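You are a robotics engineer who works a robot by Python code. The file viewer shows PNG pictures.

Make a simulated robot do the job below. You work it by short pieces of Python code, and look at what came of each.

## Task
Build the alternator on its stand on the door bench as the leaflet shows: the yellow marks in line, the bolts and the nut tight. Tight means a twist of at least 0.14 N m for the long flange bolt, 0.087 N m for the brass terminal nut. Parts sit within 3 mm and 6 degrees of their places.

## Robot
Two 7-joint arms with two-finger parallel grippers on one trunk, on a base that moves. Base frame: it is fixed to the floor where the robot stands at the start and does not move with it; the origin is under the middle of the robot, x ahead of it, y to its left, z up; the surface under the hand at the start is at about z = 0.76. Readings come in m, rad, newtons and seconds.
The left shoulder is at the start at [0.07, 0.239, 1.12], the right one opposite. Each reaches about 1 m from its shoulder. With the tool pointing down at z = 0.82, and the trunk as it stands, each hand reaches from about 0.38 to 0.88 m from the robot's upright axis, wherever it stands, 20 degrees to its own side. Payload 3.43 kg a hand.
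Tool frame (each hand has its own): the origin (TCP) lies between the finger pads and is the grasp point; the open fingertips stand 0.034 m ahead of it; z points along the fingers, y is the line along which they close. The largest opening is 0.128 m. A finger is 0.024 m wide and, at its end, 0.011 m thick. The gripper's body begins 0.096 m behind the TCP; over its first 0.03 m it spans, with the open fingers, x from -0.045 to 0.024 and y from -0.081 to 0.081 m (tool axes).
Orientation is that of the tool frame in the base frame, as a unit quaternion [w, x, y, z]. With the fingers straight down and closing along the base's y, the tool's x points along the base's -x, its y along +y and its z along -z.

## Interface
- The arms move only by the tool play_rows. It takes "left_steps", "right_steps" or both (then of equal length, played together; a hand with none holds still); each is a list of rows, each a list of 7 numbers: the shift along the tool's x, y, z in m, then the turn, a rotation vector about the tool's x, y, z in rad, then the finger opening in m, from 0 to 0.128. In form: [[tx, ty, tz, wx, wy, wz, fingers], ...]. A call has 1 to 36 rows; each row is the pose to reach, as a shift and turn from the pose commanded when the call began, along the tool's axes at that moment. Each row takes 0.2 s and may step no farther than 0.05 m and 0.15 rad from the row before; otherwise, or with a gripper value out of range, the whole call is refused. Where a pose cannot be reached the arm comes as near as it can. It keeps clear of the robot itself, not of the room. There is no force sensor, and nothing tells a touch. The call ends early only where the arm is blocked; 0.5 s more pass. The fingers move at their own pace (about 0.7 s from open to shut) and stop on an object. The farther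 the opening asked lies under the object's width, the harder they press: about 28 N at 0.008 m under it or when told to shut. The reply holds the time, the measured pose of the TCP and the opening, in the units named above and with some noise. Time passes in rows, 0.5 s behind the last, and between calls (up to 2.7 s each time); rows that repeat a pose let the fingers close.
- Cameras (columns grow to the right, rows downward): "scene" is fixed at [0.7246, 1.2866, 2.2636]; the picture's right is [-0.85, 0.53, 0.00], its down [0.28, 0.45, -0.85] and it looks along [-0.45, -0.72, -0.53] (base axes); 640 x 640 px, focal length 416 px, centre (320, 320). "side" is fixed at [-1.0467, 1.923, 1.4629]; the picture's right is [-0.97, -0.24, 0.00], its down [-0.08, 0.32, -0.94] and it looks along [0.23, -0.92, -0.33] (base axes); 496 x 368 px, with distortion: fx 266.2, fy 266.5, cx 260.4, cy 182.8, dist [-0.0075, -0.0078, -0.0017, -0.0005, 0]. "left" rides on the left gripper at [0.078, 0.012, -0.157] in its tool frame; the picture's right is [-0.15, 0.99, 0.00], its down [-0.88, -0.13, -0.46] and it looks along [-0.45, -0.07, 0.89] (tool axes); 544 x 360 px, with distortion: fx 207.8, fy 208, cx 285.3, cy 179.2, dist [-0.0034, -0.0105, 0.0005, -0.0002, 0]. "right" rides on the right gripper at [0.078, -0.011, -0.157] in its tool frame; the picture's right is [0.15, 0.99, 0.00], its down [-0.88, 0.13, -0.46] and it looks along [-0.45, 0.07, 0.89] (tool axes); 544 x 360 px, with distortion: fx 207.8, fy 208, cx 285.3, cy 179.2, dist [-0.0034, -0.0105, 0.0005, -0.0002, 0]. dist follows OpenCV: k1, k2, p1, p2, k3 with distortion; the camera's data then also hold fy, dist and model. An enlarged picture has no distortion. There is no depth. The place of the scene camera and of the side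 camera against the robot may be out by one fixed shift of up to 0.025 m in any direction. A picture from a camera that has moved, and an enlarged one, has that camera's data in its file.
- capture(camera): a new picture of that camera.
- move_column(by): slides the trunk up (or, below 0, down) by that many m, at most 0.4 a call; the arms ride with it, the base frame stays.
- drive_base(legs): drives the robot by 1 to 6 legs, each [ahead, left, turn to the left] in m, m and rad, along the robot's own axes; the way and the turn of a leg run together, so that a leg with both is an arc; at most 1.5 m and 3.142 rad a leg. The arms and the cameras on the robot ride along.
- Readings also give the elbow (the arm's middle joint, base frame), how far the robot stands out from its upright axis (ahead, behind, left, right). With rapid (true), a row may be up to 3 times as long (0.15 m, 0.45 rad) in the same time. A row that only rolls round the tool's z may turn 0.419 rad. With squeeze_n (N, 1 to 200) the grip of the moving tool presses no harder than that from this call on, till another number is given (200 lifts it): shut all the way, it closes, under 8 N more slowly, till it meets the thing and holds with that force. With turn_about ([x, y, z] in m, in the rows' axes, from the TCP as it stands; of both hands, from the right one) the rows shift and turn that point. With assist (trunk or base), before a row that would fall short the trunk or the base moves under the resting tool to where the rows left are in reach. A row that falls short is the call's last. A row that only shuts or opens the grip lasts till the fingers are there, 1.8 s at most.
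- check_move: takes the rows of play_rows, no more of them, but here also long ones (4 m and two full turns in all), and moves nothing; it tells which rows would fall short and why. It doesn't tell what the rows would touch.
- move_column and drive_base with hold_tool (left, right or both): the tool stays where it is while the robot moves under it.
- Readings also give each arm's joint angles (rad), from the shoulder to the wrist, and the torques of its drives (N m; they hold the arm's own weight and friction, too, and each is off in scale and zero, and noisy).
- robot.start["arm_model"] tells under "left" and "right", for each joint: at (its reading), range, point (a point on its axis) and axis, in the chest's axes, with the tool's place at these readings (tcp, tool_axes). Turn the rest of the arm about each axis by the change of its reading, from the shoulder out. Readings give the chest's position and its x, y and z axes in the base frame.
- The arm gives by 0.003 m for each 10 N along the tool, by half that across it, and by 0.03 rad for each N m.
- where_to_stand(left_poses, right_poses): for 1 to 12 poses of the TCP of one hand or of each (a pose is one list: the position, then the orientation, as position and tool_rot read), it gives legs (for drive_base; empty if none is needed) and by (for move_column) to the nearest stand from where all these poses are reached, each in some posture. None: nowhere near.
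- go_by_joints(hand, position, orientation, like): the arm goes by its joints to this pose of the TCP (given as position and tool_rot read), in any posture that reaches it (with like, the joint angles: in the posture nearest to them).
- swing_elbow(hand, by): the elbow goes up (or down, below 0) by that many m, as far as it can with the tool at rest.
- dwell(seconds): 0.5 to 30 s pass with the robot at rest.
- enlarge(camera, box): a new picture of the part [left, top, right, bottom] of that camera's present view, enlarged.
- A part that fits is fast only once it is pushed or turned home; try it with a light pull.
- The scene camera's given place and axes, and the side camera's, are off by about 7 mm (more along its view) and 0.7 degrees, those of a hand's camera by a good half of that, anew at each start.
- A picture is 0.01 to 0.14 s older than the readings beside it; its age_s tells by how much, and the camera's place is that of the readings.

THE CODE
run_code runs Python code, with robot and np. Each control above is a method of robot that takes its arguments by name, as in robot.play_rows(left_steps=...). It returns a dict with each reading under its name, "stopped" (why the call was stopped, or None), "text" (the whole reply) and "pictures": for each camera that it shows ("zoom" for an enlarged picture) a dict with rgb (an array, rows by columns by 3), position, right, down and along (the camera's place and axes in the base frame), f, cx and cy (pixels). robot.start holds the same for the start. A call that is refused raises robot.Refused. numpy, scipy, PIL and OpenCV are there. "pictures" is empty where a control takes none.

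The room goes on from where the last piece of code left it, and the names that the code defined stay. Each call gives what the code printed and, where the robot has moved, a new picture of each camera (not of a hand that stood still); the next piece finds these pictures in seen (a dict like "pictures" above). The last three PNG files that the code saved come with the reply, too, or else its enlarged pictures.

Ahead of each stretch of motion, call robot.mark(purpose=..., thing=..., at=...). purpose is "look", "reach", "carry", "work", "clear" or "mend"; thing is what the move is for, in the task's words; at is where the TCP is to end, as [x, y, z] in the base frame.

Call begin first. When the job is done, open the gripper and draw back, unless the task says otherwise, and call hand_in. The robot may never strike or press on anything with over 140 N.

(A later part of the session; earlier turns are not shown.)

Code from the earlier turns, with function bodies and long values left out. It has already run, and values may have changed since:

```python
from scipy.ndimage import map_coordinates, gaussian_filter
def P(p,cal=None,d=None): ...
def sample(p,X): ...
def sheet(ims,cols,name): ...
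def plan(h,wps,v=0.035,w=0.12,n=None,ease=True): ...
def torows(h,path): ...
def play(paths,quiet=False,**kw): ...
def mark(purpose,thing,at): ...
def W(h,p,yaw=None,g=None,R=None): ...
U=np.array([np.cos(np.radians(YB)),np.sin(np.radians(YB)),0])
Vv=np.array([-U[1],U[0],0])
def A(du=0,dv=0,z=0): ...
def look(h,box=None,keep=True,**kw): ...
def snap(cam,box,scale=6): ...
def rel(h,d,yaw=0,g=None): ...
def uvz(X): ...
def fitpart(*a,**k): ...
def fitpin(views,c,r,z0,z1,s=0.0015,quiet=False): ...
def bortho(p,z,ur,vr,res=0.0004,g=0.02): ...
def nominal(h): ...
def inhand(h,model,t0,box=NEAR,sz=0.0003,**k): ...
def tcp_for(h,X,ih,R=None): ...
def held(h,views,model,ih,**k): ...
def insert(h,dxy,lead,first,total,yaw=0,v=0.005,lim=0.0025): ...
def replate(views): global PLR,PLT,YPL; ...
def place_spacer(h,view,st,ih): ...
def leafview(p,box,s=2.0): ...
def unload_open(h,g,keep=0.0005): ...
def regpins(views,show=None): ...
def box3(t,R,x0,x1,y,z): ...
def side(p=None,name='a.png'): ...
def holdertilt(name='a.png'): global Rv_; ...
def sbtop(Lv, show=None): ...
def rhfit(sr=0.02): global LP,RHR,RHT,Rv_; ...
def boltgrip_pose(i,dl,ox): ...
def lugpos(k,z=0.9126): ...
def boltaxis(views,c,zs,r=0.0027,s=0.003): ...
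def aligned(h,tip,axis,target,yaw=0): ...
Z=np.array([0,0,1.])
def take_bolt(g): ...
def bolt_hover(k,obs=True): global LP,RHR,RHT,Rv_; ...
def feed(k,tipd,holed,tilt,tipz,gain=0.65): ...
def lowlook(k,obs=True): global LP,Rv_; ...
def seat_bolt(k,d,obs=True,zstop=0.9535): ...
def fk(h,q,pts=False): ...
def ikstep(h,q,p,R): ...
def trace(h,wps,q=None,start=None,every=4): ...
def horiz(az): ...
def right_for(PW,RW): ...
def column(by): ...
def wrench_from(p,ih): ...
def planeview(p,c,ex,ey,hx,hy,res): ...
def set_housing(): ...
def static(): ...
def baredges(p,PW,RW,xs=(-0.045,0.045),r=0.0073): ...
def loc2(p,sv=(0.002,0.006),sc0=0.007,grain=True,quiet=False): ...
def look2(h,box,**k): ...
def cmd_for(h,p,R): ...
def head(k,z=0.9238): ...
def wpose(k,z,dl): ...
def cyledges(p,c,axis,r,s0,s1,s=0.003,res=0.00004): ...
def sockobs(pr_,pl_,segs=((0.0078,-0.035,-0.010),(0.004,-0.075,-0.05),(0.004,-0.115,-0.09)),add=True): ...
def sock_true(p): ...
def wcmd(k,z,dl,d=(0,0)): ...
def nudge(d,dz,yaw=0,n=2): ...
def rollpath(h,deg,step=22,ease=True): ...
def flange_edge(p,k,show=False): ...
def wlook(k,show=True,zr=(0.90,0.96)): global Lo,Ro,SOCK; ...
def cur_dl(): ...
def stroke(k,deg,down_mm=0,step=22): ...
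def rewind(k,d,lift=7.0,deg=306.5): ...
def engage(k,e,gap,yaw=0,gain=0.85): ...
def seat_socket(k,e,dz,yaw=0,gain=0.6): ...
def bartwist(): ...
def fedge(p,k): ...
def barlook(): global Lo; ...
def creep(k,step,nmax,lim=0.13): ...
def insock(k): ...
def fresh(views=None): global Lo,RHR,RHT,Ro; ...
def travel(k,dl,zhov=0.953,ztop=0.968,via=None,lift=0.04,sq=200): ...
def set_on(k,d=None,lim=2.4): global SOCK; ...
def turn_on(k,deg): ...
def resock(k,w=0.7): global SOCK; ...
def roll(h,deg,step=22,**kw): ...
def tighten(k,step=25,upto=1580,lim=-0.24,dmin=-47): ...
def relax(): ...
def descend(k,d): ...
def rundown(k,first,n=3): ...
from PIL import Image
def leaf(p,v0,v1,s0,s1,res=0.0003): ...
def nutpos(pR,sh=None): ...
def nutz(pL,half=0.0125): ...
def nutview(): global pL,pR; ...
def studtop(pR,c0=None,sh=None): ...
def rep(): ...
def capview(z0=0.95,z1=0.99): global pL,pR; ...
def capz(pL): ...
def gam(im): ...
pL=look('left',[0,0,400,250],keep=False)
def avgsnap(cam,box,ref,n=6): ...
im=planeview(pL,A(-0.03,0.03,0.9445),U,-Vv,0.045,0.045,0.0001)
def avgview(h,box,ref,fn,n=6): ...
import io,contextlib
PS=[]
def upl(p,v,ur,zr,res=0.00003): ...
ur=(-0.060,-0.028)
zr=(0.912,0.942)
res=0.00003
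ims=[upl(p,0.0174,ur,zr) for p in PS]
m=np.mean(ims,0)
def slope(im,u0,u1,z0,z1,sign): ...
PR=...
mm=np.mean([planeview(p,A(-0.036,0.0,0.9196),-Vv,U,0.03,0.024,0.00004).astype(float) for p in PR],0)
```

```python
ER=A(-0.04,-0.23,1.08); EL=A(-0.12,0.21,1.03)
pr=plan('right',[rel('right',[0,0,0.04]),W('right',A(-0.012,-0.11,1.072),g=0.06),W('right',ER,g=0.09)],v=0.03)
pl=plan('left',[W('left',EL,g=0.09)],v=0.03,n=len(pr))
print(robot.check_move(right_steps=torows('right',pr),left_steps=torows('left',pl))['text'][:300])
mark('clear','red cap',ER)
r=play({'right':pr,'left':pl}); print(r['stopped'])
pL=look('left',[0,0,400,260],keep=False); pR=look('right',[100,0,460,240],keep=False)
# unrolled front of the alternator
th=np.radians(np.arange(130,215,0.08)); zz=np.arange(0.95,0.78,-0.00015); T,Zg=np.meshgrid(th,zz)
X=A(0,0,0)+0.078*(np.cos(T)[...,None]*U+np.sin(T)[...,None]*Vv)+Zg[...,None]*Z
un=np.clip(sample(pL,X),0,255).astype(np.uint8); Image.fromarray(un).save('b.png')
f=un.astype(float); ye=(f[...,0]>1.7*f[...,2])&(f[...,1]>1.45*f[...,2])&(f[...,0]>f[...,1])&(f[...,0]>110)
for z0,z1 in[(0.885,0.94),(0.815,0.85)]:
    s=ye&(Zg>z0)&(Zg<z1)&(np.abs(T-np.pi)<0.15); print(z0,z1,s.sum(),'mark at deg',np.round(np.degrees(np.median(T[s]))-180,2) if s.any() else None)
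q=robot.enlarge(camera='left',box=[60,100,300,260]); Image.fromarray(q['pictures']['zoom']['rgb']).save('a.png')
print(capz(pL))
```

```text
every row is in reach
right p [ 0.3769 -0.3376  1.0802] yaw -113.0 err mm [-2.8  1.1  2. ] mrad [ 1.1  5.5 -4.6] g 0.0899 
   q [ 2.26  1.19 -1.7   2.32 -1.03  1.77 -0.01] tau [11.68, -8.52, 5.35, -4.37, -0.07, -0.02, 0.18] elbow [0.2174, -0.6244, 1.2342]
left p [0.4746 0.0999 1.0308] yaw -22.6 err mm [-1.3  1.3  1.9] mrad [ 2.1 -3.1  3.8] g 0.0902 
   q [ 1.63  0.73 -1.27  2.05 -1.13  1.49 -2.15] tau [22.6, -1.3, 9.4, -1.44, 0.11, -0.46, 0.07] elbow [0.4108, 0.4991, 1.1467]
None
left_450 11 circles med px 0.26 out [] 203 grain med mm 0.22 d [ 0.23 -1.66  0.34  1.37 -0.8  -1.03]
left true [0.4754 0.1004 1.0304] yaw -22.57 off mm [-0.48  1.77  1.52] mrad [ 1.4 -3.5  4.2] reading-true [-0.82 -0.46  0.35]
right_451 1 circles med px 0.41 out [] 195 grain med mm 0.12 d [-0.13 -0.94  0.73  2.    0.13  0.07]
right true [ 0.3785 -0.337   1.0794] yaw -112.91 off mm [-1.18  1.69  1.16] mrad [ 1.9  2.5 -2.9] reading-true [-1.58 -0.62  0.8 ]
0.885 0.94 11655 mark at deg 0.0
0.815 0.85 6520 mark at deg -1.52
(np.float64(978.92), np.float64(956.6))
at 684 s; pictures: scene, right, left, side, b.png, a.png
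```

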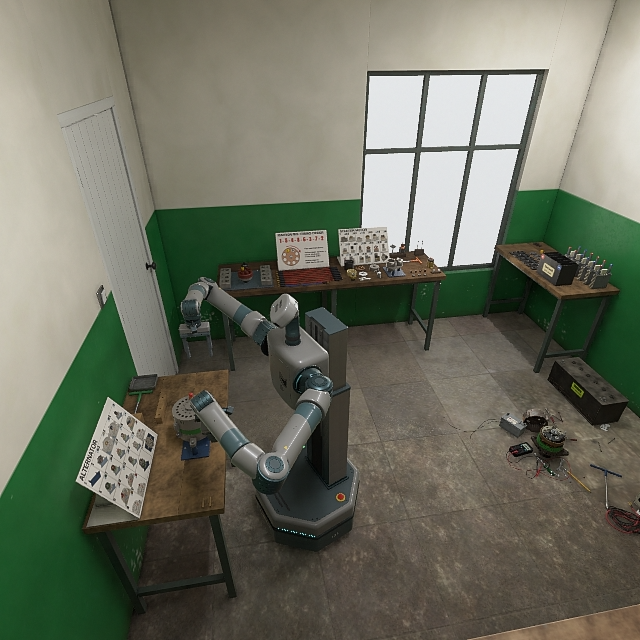

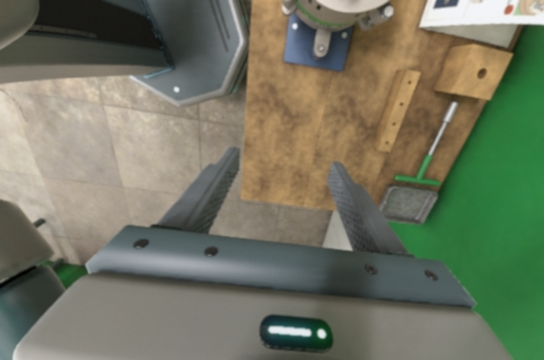

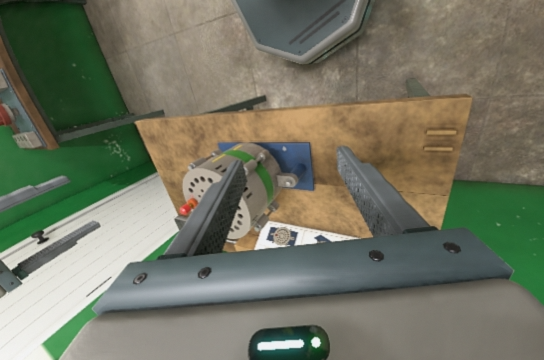

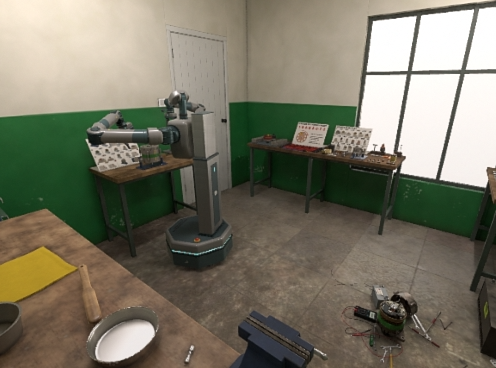

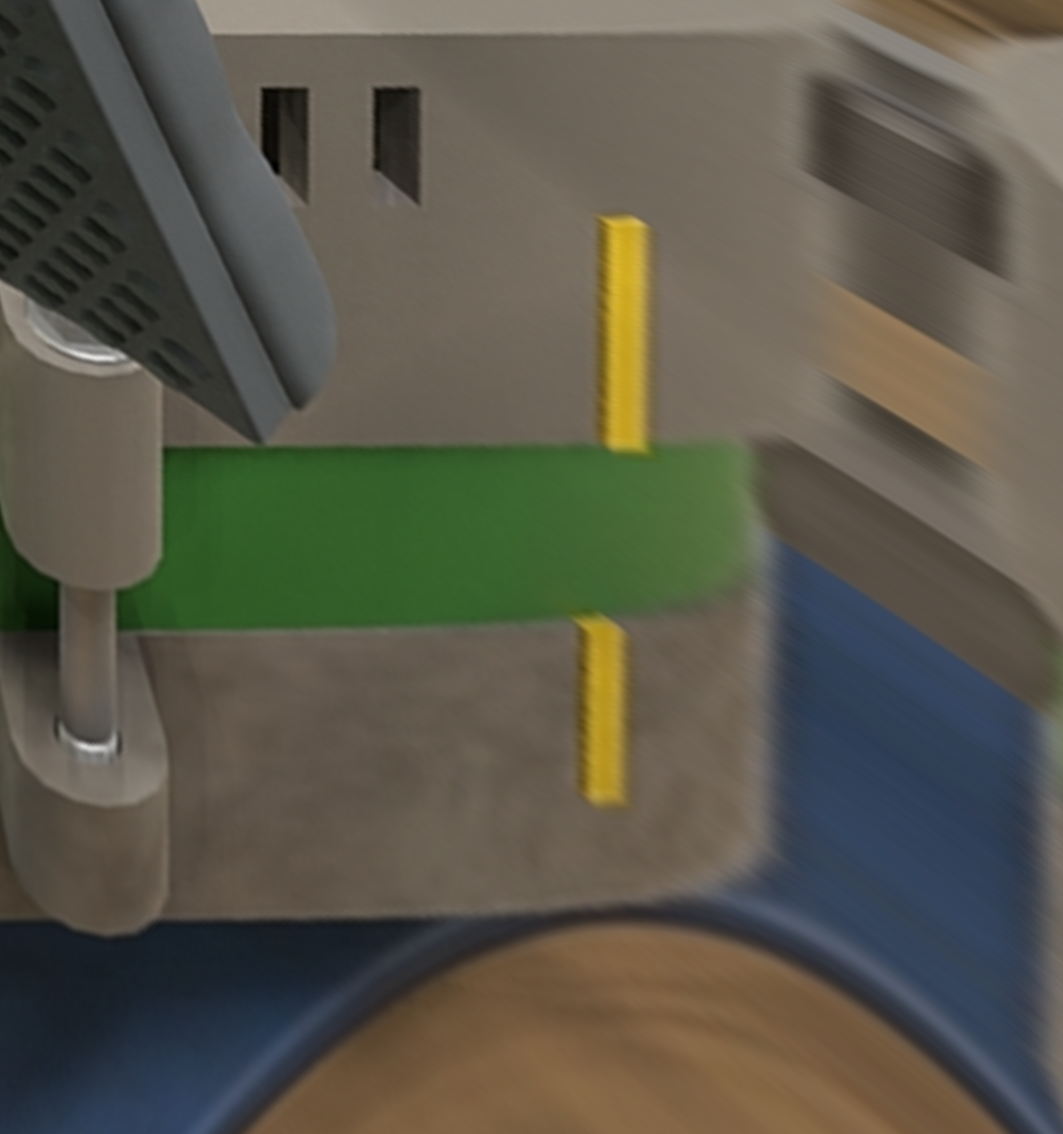

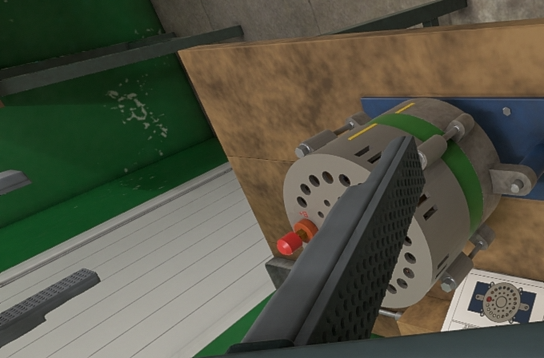

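Request:
hand_in()

```text
Handed in.
```

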